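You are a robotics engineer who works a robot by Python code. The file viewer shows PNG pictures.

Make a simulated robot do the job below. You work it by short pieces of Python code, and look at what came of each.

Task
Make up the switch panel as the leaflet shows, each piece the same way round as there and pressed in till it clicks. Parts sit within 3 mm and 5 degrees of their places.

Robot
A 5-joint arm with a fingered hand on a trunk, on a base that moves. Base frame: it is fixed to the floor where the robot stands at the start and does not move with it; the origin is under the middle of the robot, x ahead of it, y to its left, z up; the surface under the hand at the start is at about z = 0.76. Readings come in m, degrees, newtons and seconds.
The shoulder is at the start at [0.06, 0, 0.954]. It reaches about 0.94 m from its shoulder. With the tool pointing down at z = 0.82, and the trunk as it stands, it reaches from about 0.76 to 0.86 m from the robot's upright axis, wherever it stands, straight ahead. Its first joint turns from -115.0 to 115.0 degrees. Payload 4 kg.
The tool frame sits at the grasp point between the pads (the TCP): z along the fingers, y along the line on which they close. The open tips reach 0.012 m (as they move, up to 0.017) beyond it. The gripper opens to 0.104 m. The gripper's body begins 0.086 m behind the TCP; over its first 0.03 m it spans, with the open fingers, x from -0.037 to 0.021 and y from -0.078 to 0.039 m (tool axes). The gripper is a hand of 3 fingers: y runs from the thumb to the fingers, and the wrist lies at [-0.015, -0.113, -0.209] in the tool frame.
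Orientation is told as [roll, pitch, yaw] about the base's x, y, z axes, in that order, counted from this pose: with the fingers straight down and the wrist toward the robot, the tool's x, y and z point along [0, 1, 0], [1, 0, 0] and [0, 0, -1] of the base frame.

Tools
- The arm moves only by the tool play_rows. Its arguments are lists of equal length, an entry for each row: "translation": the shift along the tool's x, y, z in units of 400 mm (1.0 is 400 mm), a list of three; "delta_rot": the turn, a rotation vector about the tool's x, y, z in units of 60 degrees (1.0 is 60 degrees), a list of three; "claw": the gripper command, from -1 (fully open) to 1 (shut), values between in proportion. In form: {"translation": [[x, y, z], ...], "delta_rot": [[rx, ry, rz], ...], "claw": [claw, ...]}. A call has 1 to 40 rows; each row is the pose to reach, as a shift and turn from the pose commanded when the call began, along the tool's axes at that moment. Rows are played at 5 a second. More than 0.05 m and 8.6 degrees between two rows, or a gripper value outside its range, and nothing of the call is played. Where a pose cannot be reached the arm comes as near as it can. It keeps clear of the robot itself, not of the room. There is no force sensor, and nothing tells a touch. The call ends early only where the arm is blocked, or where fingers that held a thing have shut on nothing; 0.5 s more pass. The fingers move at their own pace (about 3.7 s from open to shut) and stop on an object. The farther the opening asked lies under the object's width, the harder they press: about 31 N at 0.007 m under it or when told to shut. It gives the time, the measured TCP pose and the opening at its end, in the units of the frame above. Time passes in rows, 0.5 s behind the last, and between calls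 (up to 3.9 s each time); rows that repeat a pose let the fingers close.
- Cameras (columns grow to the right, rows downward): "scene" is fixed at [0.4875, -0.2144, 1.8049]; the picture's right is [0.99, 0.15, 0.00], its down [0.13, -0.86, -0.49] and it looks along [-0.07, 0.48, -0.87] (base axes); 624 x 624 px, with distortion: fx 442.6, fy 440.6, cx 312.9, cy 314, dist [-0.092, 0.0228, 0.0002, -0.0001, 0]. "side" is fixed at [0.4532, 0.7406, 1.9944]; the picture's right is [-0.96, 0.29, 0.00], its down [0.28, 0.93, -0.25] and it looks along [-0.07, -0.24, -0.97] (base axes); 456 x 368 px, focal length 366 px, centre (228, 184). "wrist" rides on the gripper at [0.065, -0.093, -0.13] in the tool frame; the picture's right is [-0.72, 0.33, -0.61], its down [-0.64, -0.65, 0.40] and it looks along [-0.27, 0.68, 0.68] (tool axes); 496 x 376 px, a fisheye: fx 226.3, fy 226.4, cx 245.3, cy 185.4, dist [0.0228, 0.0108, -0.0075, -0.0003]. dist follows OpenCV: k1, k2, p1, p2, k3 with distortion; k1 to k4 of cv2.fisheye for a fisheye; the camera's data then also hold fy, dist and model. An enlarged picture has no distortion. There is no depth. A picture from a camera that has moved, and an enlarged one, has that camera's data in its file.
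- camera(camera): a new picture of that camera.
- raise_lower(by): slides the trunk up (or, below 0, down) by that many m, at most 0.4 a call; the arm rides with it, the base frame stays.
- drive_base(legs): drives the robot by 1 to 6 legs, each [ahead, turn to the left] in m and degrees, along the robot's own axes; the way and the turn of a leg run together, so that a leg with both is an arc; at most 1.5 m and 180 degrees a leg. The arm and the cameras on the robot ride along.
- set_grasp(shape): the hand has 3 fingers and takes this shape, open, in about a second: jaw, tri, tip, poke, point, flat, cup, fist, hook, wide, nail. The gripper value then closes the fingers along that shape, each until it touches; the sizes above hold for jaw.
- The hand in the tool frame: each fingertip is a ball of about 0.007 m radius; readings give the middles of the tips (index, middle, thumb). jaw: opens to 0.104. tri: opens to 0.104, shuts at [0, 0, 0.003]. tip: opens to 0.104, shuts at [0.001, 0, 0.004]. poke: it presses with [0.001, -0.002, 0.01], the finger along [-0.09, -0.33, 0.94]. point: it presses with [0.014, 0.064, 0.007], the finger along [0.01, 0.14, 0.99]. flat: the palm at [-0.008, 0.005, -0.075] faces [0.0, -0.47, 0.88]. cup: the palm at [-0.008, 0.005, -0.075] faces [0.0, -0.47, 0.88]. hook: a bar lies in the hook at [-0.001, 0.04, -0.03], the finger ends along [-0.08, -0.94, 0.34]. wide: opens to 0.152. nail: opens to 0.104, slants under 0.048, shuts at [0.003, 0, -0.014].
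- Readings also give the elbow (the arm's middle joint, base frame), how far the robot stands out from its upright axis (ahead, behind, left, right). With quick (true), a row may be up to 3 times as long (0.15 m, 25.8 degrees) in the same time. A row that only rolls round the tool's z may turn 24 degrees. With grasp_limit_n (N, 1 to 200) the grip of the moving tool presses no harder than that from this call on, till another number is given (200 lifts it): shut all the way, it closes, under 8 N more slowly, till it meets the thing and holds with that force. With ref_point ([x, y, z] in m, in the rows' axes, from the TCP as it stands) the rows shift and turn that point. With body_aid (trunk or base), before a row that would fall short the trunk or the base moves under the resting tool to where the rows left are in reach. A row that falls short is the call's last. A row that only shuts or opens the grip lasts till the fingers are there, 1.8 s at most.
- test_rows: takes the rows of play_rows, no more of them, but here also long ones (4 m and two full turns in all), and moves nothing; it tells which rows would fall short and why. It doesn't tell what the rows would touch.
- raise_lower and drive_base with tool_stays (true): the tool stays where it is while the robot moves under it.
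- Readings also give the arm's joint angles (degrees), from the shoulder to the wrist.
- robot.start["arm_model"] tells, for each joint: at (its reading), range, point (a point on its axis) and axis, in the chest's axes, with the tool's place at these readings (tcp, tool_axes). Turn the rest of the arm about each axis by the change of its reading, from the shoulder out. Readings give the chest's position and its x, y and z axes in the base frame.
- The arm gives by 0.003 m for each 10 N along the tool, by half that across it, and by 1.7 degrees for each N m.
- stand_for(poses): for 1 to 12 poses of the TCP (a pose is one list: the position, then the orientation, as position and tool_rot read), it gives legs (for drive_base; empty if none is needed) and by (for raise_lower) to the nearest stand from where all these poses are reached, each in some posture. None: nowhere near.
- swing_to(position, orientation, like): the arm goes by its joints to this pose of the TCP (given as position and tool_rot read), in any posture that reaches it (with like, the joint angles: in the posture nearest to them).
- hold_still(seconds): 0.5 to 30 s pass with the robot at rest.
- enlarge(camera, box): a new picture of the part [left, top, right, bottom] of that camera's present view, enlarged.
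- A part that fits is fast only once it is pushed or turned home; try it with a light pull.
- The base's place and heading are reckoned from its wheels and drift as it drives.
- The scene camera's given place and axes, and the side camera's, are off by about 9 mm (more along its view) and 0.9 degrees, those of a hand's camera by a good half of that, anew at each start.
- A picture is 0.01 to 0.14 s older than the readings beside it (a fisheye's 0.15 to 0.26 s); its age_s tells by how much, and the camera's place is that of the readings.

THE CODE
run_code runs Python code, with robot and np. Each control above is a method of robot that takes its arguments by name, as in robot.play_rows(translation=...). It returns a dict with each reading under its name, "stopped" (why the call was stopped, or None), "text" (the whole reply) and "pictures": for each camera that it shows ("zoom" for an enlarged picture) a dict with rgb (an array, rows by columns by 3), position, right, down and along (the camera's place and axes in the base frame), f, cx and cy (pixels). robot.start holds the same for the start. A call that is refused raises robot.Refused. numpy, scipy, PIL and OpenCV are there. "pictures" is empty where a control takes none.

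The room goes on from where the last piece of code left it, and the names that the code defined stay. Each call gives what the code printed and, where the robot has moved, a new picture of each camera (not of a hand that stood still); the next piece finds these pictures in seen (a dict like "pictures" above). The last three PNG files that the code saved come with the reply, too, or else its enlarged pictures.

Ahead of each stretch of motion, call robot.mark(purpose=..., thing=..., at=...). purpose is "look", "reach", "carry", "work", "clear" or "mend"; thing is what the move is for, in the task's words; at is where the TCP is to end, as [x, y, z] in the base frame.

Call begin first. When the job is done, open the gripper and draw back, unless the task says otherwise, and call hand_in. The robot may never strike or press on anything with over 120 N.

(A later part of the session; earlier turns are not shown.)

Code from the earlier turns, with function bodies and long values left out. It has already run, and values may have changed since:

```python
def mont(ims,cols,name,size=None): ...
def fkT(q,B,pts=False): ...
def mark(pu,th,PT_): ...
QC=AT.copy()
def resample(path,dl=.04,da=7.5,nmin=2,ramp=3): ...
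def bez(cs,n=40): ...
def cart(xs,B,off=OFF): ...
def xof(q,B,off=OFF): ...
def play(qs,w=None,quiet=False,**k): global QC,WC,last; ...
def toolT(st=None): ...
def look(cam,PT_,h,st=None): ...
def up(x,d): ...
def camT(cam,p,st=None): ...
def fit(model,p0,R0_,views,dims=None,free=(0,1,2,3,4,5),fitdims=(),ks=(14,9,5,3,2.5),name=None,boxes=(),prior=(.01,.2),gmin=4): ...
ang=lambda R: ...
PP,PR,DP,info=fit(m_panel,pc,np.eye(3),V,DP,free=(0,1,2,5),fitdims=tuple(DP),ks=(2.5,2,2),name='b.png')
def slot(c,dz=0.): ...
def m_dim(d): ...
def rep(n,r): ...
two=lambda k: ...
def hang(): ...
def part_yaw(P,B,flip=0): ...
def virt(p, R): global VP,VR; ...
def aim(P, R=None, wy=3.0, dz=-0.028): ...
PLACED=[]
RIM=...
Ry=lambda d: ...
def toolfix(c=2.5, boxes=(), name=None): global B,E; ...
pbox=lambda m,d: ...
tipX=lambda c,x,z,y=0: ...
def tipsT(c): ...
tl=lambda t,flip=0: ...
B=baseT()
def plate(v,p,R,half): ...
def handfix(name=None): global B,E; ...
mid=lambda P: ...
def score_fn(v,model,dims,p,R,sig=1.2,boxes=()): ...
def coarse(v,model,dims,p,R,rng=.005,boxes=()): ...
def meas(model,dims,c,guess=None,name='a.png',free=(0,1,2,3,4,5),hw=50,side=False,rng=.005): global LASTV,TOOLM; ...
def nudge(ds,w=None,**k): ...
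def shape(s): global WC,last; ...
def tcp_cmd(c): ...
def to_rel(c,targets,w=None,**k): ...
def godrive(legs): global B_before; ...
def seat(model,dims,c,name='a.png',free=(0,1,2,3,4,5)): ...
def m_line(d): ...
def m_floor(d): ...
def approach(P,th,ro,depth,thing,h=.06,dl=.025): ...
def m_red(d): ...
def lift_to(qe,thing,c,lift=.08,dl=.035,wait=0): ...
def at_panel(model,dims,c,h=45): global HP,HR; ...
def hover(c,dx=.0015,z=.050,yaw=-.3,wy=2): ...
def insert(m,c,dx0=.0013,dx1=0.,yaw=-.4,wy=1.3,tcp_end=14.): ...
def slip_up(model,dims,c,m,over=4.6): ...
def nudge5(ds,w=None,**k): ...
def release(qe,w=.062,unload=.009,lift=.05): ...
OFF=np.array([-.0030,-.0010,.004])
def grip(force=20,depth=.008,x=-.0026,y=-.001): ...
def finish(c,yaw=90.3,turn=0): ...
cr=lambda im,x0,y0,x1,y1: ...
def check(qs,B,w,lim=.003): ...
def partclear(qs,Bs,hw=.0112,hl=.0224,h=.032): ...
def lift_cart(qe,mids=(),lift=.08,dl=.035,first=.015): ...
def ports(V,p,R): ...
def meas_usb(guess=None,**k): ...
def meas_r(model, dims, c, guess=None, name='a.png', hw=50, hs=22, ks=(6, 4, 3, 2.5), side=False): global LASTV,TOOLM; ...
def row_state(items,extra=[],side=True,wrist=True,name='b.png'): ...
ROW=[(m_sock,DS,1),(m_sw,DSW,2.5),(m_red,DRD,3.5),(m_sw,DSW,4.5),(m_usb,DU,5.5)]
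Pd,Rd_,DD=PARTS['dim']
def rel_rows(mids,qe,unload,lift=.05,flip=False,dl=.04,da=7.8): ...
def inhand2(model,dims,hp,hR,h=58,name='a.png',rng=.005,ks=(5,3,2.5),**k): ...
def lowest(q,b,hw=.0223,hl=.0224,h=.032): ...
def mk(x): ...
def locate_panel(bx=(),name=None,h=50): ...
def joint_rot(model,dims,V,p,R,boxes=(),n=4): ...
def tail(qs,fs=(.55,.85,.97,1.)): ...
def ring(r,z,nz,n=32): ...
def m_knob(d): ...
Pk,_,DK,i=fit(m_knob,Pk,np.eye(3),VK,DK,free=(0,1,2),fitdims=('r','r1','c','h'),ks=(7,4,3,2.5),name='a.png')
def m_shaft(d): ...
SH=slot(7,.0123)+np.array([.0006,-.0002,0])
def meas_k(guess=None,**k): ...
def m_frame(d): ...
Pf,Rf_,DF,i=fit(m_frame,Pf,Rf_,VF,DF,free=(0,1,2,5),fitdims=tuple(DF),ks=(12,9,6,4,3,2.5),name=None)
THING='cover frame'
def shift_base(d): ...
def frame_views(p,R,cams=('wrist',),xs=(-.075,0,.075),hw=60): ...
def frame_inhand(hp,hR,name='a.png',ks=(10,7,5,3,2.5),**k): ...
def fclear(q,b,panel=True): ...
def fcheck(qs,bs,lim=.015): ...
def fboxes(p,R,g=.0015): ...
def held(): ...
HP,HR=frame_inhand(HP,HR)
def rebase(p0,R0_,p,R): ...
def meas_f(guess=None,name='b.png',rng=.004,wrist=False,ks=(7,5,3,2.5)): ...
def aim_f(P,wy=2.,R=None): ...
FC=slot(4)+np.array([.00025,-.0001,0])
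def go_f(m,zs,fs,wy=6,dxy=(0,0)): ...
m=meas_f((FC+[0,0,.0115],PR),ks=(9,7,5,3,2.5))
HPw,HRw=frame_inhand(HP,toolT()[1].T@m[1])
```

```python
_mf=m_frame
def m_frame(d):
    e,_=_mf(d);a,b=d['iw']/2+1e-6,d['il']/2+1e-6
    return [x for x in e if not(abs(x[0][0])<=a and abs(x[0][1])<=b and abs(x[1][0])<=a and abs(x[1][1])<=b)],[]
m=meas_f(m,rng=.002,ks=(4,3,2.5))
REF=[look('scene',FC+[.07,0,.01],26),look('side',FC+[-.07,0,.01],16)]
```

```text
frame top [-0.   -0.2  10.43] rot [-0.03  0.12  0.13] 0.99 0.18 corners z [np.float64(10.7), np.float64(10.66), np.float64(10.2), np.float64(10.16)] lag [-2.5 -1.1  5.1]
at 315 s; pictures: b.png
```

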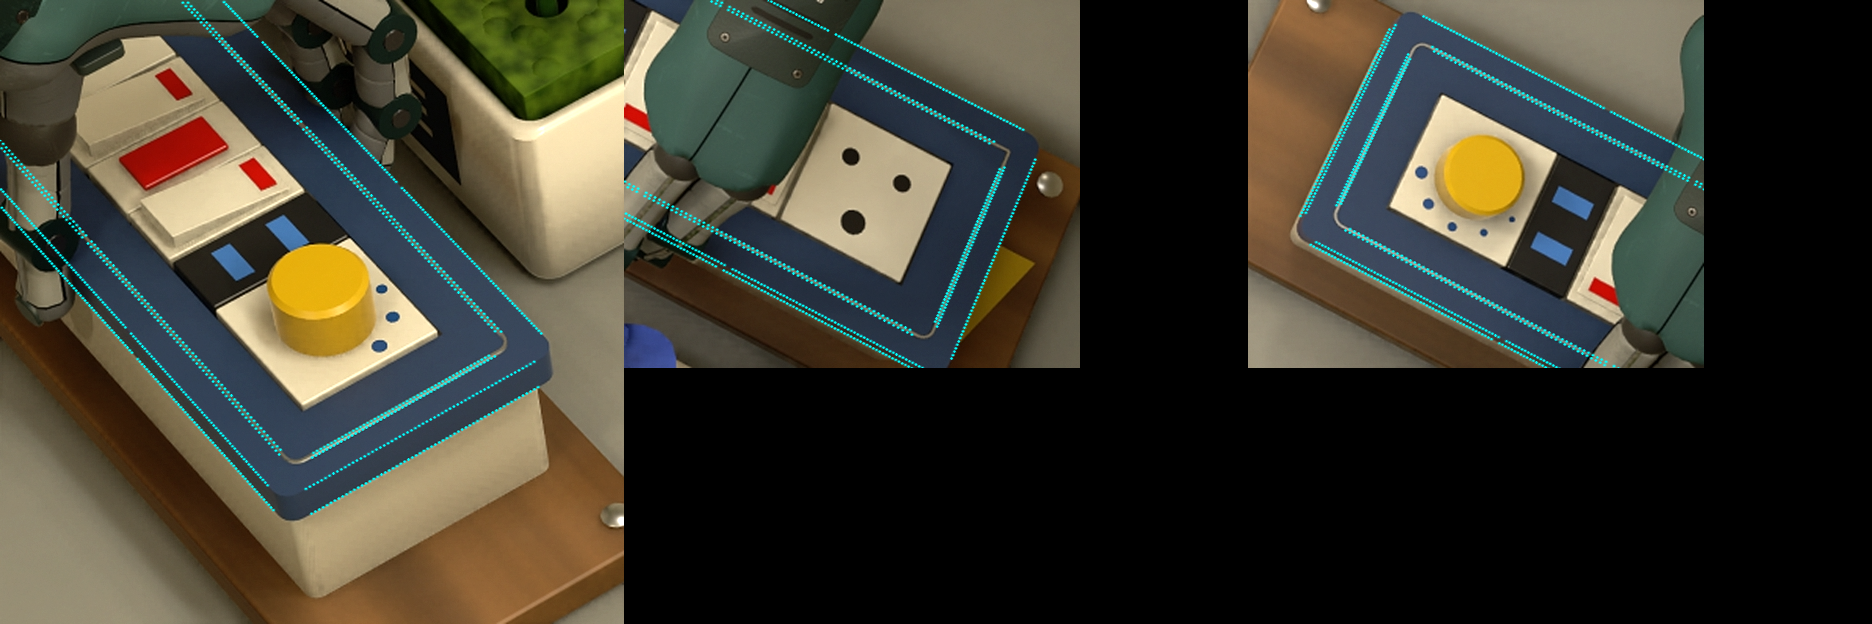

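```python
nudge([(-.1,0,-1),(-.2,0,-2),(-.3,0,-2.9),(-.3,0,-3.3),(-.3,0,-3.4)])
m=meas_f(m,rng=.002,ks=(4,3,2.5))
def diffs(name='a.png'):
    now=[look('scene',FC+[.07,0,.01],26),look('side',FC+[-.07,0,.01],16)]
    mont([np.clip(128+3*(a['rgb'].astype(int)-b['rgb']),0,255).astype(np.uint8) for a,b in zip(now,REF)],2,name)
diffs();HPw,HRw=frame_inhand(HPw,HRw,name=None,ks=(6,4,3,2.5))
```

```text
t 316.5 w 0.0877 z 0.8123 [[0.0064, 0.0476, 0.0043], [-0.0108, 0.0474, 0.0045], [0.0003, -0.0521, 0.0025]]
frame top [ 0.   -0.2  10.44] rot [-0.02  0.13  0.13] 0.99 0.18 corners z [np.float64(10.7), np.float64(10.67), np.float64(10.2), np.float64(10.17)] lag [-0.6 -0.4  8.5]
in hand [-2.3 -0.5 -7.4] rot [ 0.25 -0.2  -0.71] {'n': [533, 315, 403], 'inl': 0.94, 'med': 0.3, 'sd': [0.05, 0.03, 0.05, 1.0, 0.81, 0.38]}
at 317 s; pictures: scene, wrist, side, b.png, a.png
```

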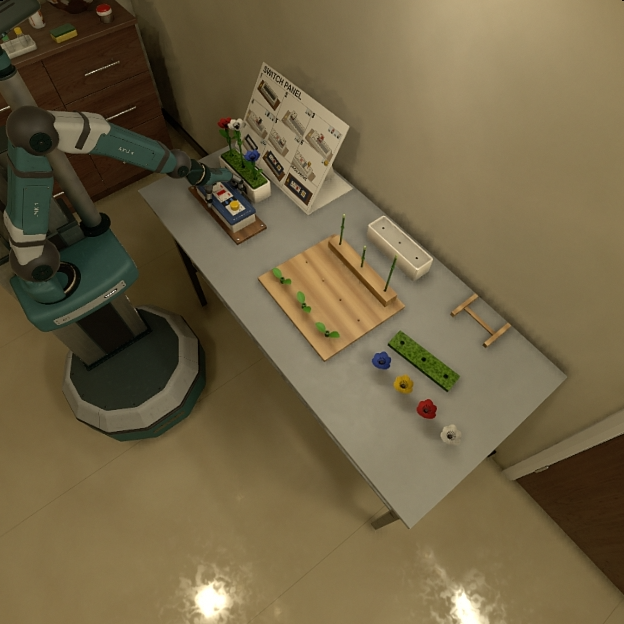

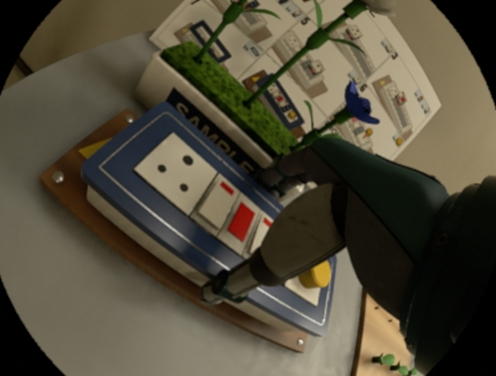

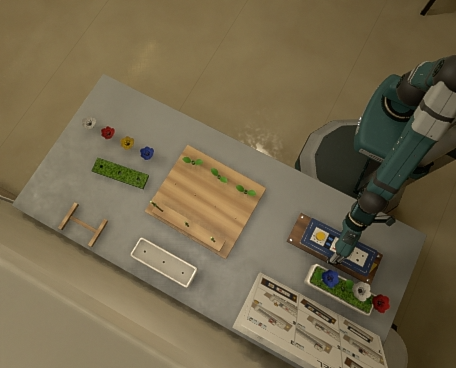

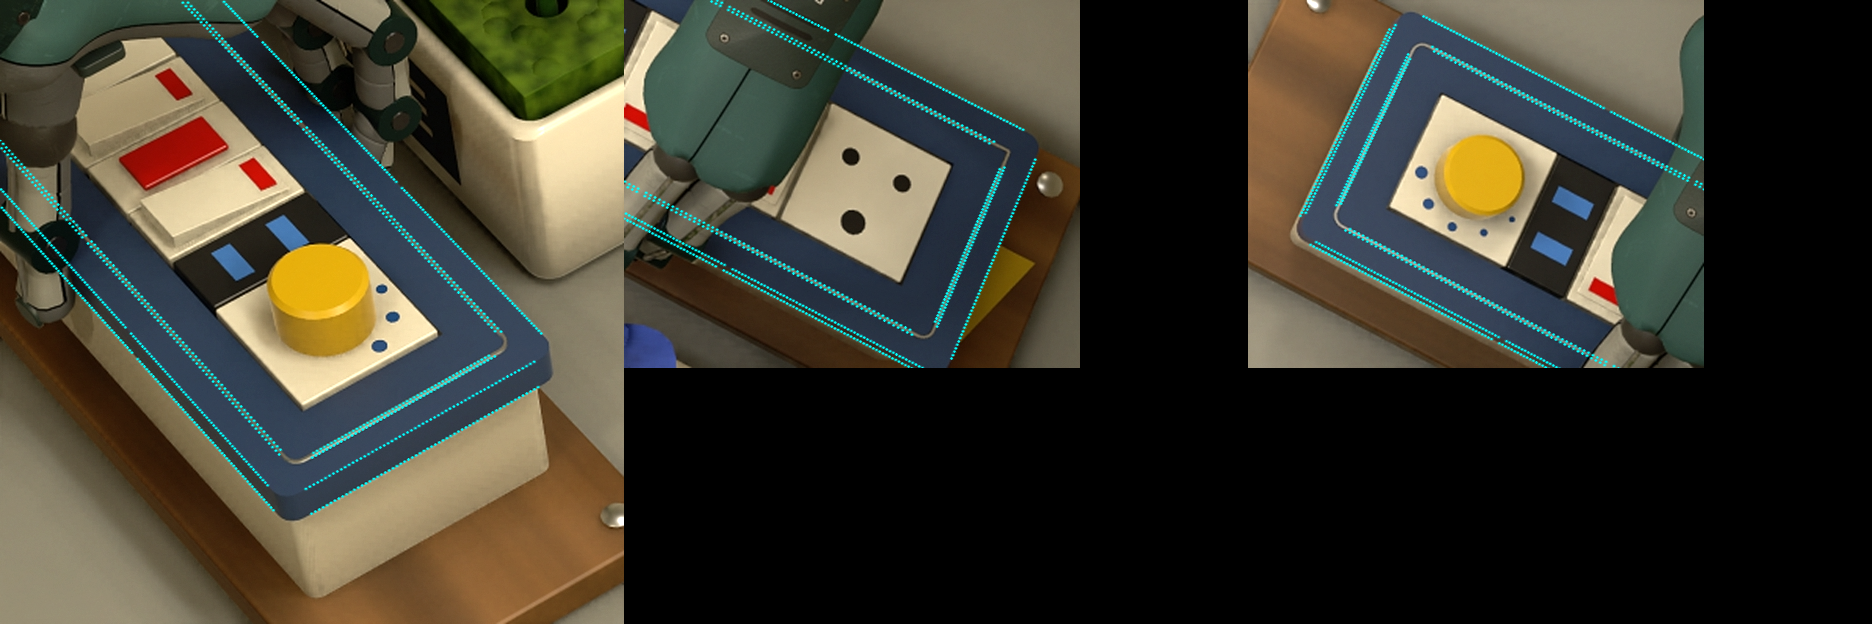

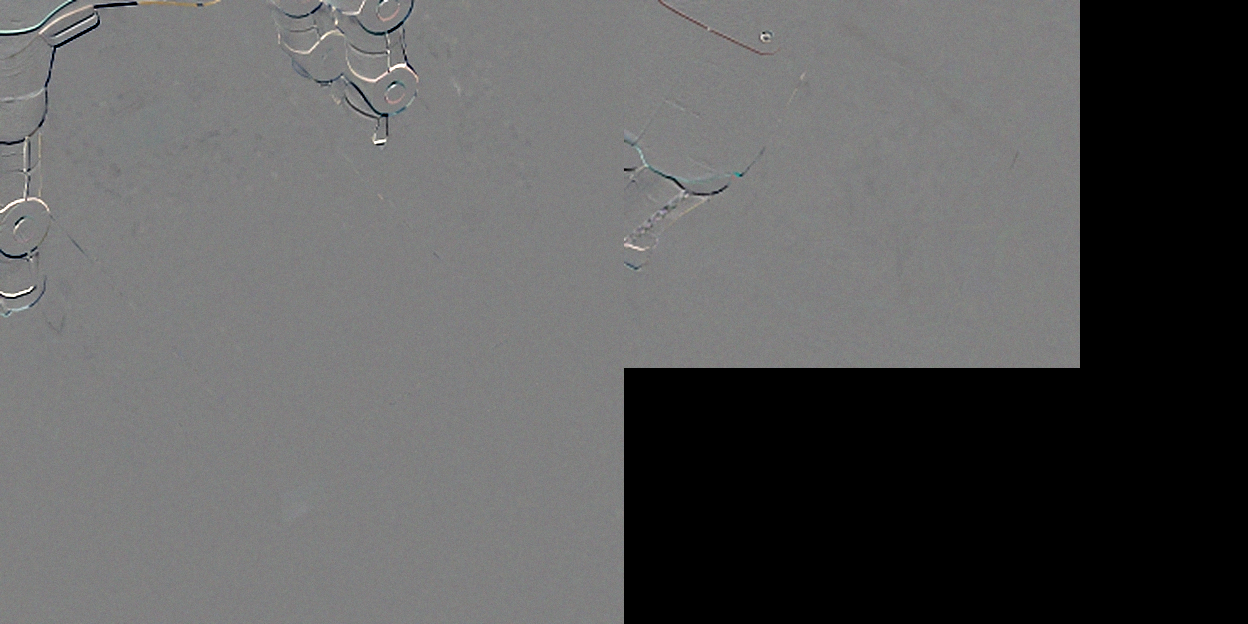

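```python
nudge([(0,0,3),(0,0,6.5),(0,0,9),(0,0,10.4),(0,0,11),(0,0,11.1)])
m=meas_f(m,rng=.003,ks=(5,3,2.5));diffs();HPw,HRw=frame_inhand(HPw,HRw,name=None,ks=(6,4,3,2.5))
```

```text
t 317.8 w 0.0879 z 0.8122 [[0.0064, 0.0476, 0.0043], [-0.0108, 0.0474, 0.0045], [0.0003, -0.0521, 0.0025]]
frame top [ 0.01 -0.2  10.44] rot [-0.02  0.13  0.13] 0.99 0.18 corners z [np.float64(10.71), np.float64(10.68), np.float64(10.21), np.float64(10.17)] lag [-1.4 -0.9 -2.7]
in hand [-2.5 -0.5 -6.1] rot [ 0.3  -0.11 -0.67] {'n': [532, 344, 405], 'inl': 0.94, 'med': 0.29, 'sd': [0.05, 0.03, 0.05, 0.98, 0.76, 0.36]}
at 318 s; pictures: scene, wrist, side, b.png, a.png
```

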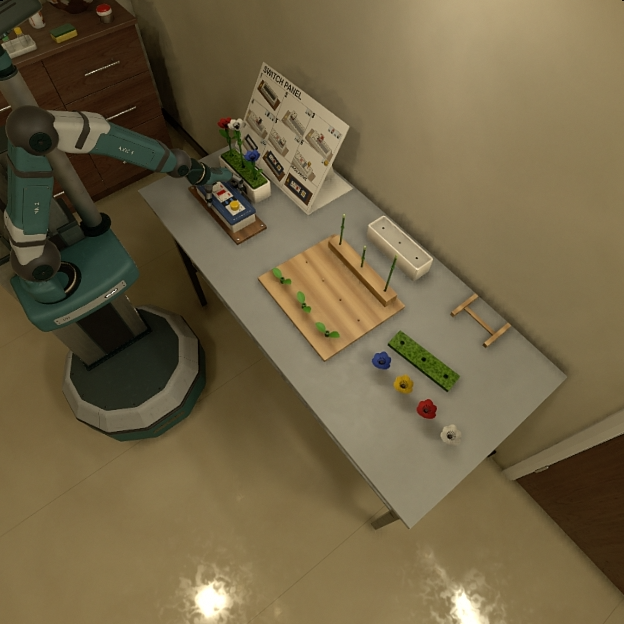

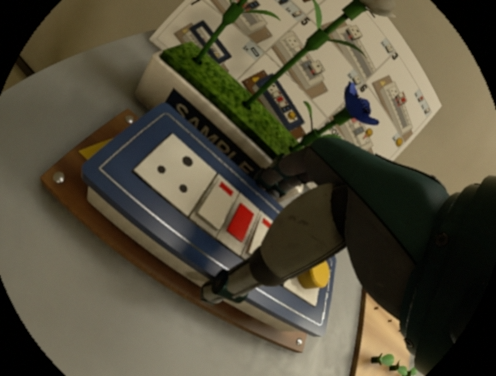

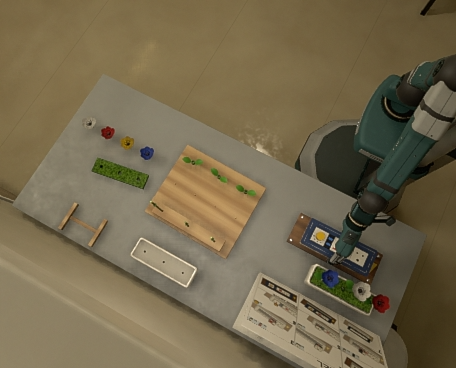

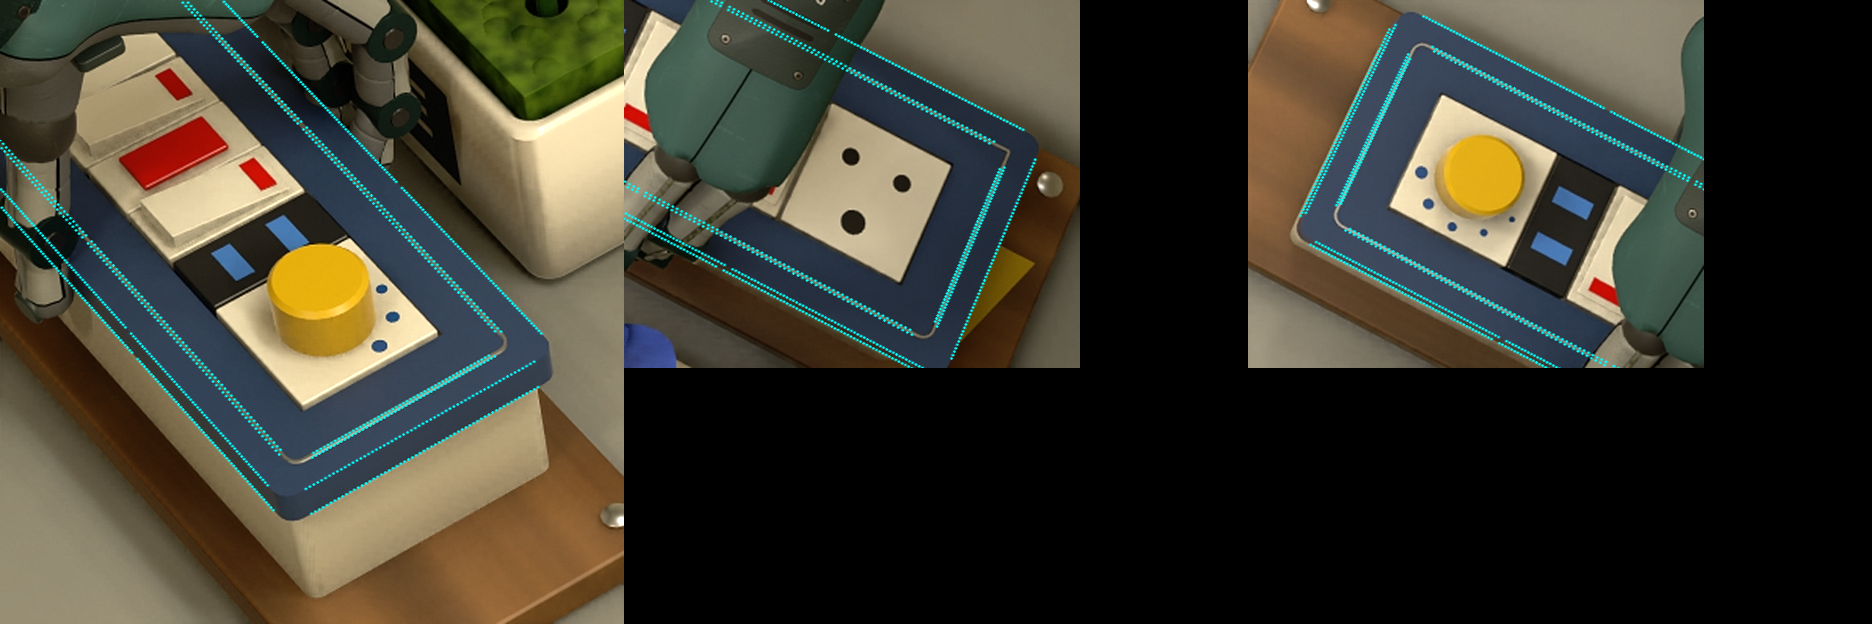

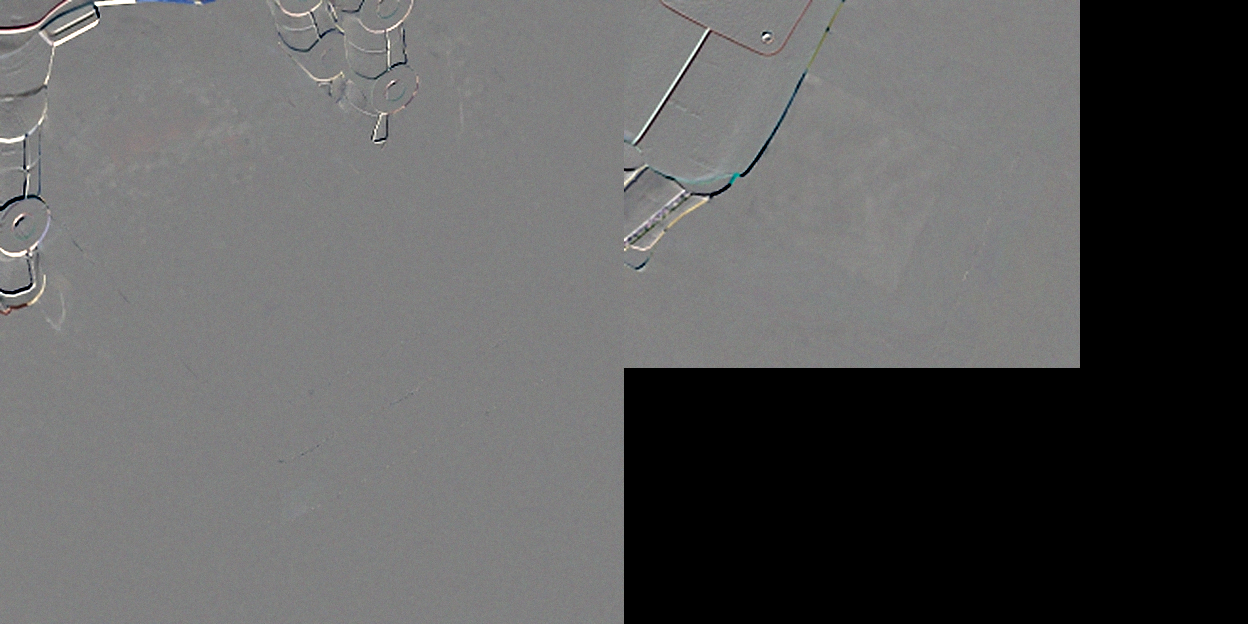

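```python
x0=xof(QC,B,OFF);x1=up(x0,-.0013);x2=x1+np.array([0,-.0012,.0005,0,0]);xe=np.array([.02,-.13,.93,143,0])
qs=cart([x1,(x1+x2)/2,x2],B,OFF)+resample(cart(list(np.linspace(x2,up(x2,.035),5))[:-1]+list(bez([up(x2,.035),up(x2,.075),xe],24)),B,OFF),dl=.03,ramp=4)
ws=[.099]*(len(qs)-4)+[.104]*4
check(qs,B,.099);print(np.array([(fkT(q,B)[0]-PP)*1e3 for q in qs]).round(0).tolist())
mark('clear','cover frame',xe[:3]);play(qs,ws)
m=meas_f((FC+[0,0,.0103],PR),rng=.002,ks=(4,3,2.5))
V=frame_views(m[0],m[1],('scene','side'));p,R,_,i=fit(m_frame,m[0],m[1],V,DF,ks=(4,3,2.5),boxes=PLACED);print('frame, 4 views',((p-slot(4))*1e3).round(2),ang(PR.T@R),i['inl'],i['med'])
for model,dims,c in ROW+[(m_dim,DD,7)]:
    Vv=[camT(cm,look(cm,slot(c,.008),h)) for cm,h in(('scene',20),('side',12))]
    others=[b for b in PLACED[:-1] if np.linalg.norm(b[0][:2]-slot(c)[:2])>.01]+PLACED[-1:]
    pp,RR,_,i=fit(model,slot(c,.012)+[.0004,0,0],PR,Vv,dims,ks=(4,3,2.5),boxes=RIM+others+fboxes(p,R,0));print(c,((pp-slot(c))*1e3).round(2),ang(PR.T@RR),i['inl'])
pp,RR,_,i=fit(m_knob,SH+[0,0,.016],np.eye(3),Vv,DK,free=(0,1,2,3,4),ks=(5,3,2.5));print('knob',((pp-slot(7))*1e3).round(2),ang(RR))
mont([look('scene',slot(4,.01),48)['rgb'],look('side',slot(4,.01),38)['rgb'],look('wrist',slot(4,.01)+[.02,.06,0],80)['rgb']],3,'a.png')
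```

```text
13 rows; clearance {'flowers': 0.02, 'planter': 0.009} joint margin [ 22.   8.  15.  93. 171.]
[[-2.0, 1.0, 5.0], [-2.0, 1.0, 5.0], [-2.0, -0.0, 5.0], [-2.0, -0.0, 12.0], [-2.0, -0.0, 26.0], [-1.0, -1.0, 48.0], [1.0, -18.0, 70.0], [5.0, -41.0, 86.0], [10.0, -65.0, 99.0], [14.0, -91.0, 110.0], [18.0, -111.0, 118.0], [20.0, -124.0, 123.0], [21.0, -130.0, 125.0]]
{'stopped': None, 'time_s': 320.9, 'position': [-0.04, 0.6491, 0.9329], 'tool_rot': [-0.2, 0.1, 47.5], 'gripper_width': 0.0958, 'fingertips': [[0.0064, 0.0583, 0.0028], [-0.0113, 0.0588, 0.0044], [0.0004, -0.0594, 0.002]], 'joint angles': [-86.3, -10.4, 0.0, 131.8, 0.0, 21.6, -0.1], 'robot x, y, heading': [-0.3535, 0.3747, -38.7], 'chest position': [-0.3533, 0.3743, 0.955]}
frame top [ 0.05 -0.2  10.49] rot [-0.02  0.12  0.13] 0.98 0.16 corners z [np.float64(10.75), np.float64(10.71), np.float64(10.26), np.float64(10.22)] lag [ 0.8 -1.2 -1.1]
frame, 4 views [ 0.07 -0.19 10.45] [-0.13  0.07  0.13] 0.96 0.17
1 [-0.11 -0.15 12.14] [ 0.12  0.18 -0.5 ] 1.0
2.5 [ 0.71 -0.13 12.11] [-0.04  0.63 -0.9 ] 0.92
3.5 [ 0.27 -0.18 12.12] [ 0.11  1.58 -0.9 ] 0.79
4.5 [ 0.35 -0.14 12.15] [-0.05 -0.46 -1.1 ] 0.9
5.5 [ 0.55 -0.09 12.29] [ 0.29 -0.55 -0.08] 0.92
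7 [ 0.64 -0.16 12.08] [0.26 0.38 0.06] 0.99
knob [ 0.52 -0.19 28.35] [ 0.04 -0.04 -0.  ]
at 324 s; pictures: scene, wrist, side, b.png, a.png
```

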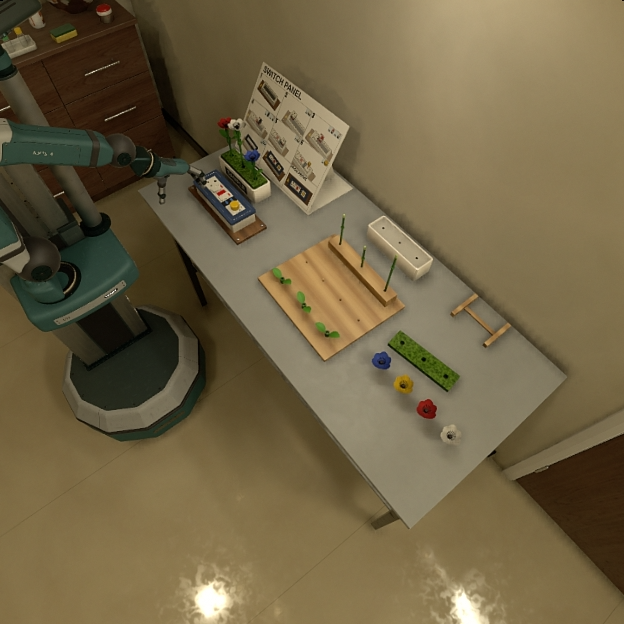

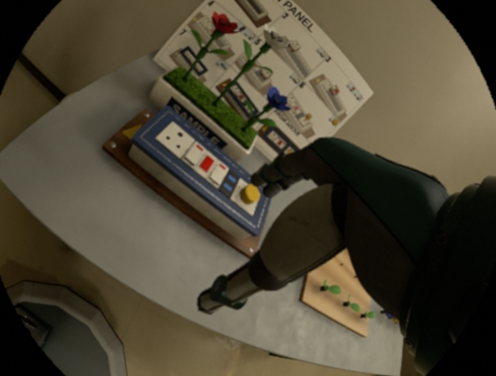

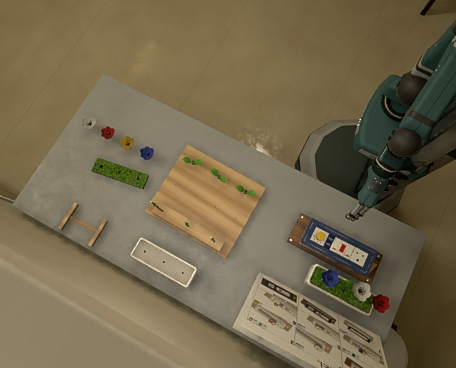

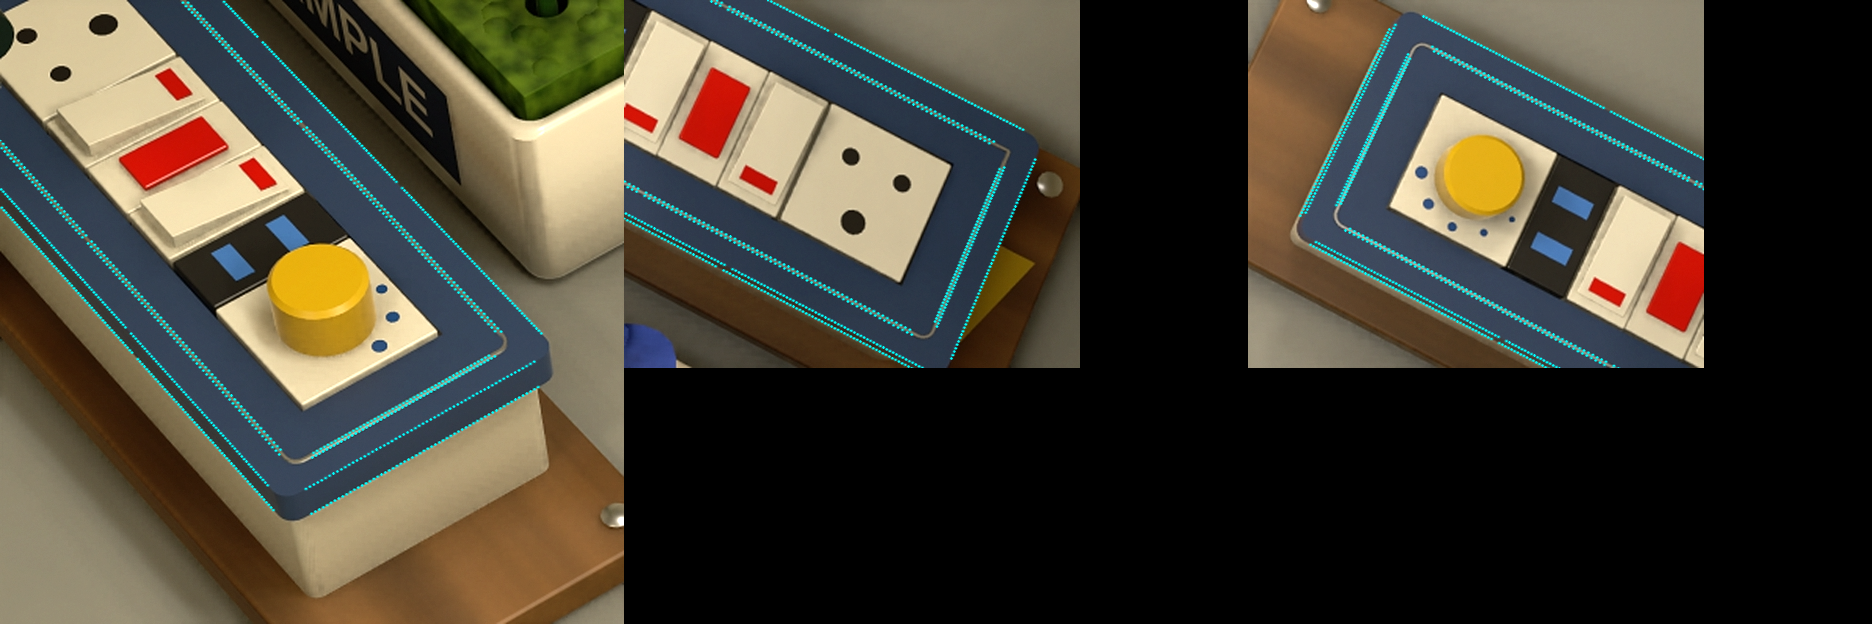

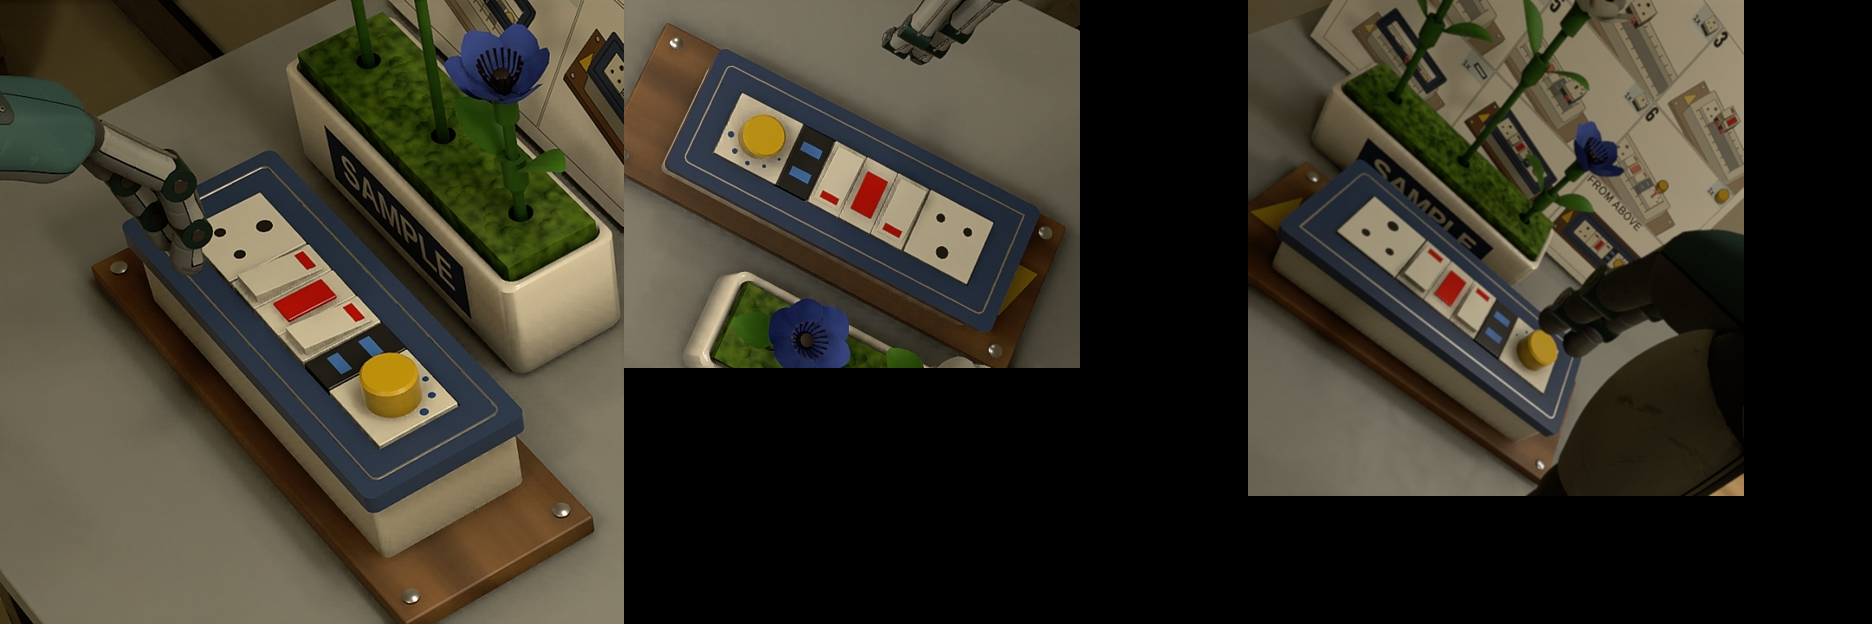

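```python
ims=[]
for cm in('scene','side'):
    a=robot.start['pictures'][cm]['rgb'];b=robot.camera(camera=cm)['pictures'][cm]['rgb']
    ims+=[a,b,np.clip(128+2*(b.astype(int)-a),0,255).astype(np.uint8)]
mont(ims,3,'a.png')
```

```text
at 327 s; pictures: a.png
```

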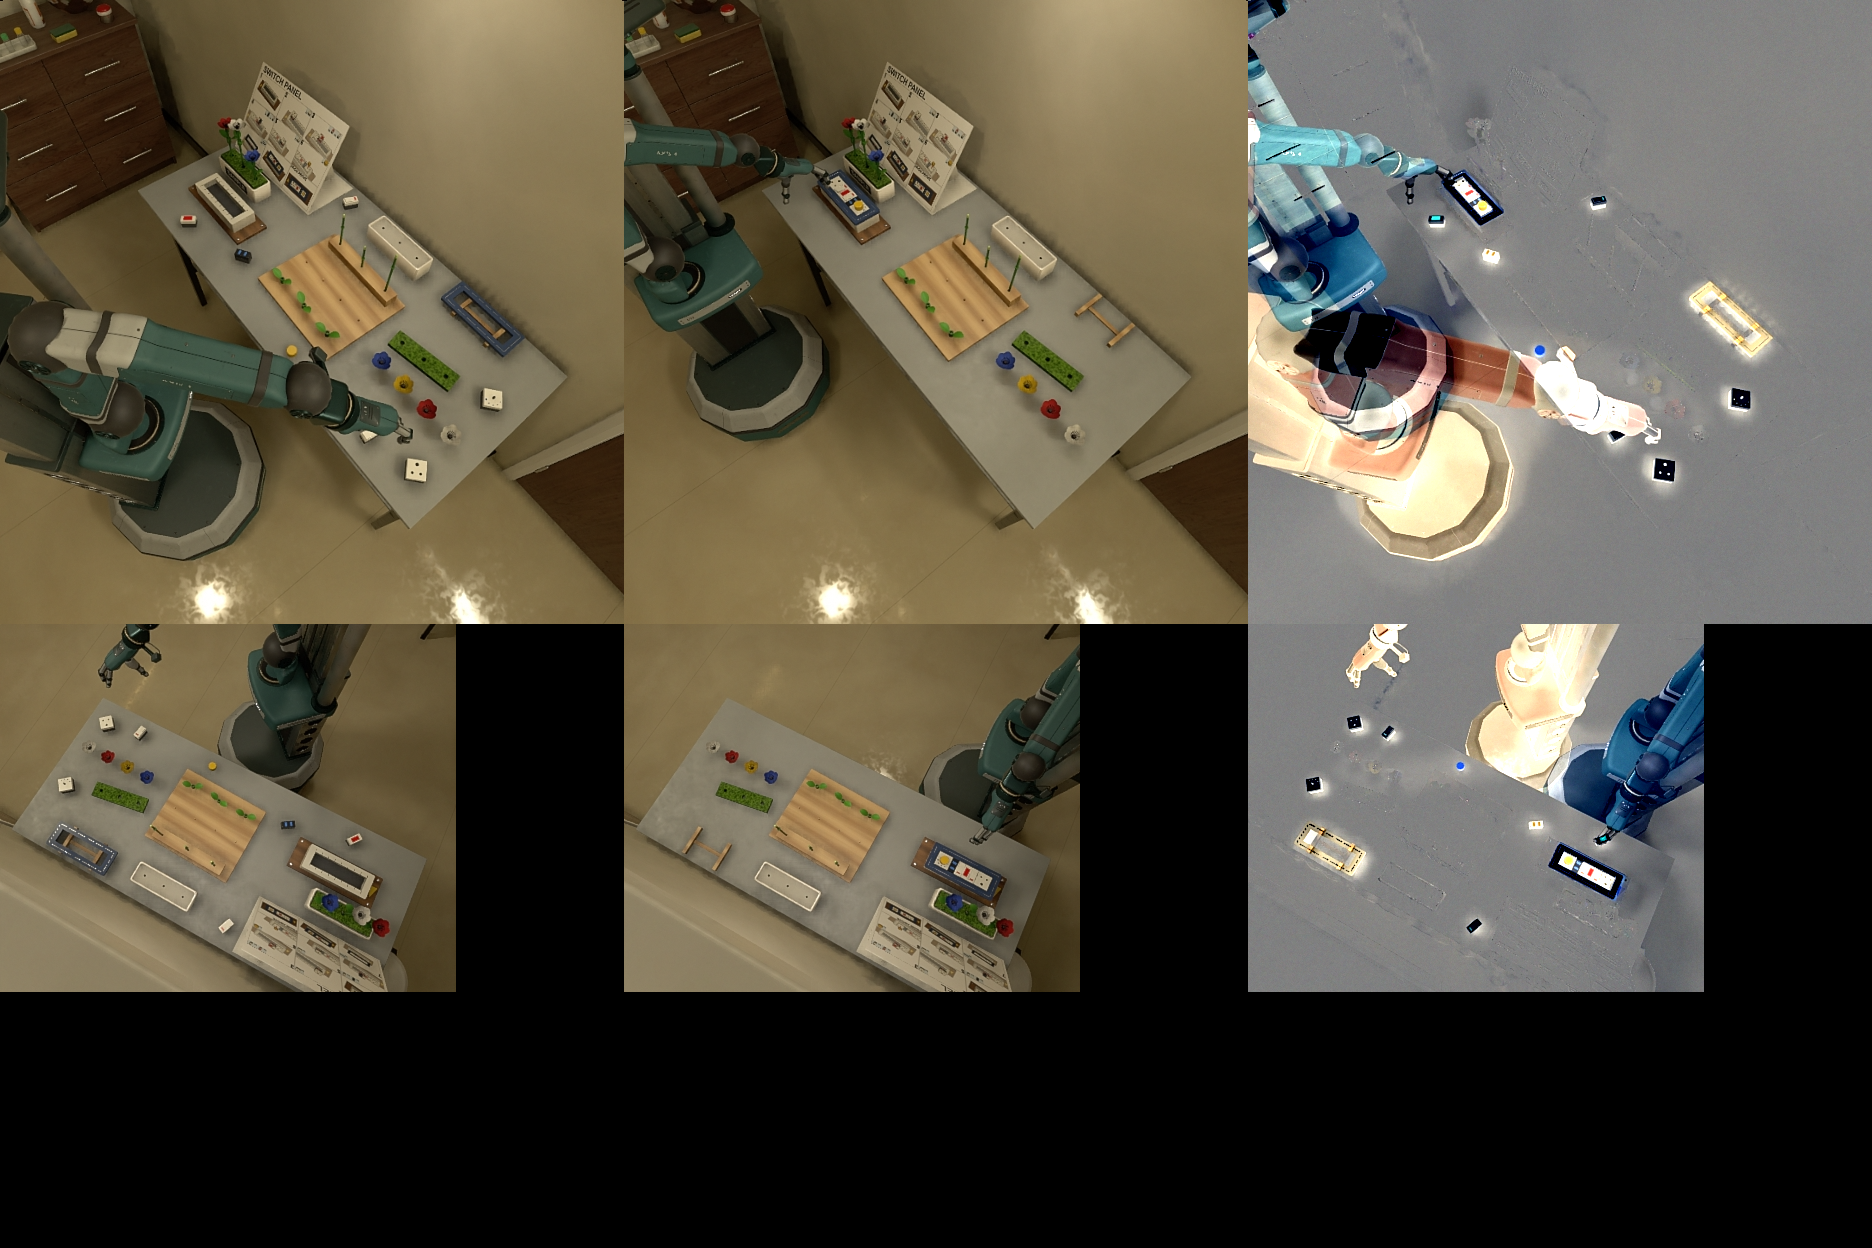

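Request:
hand_in()

```text
Handed in.
```

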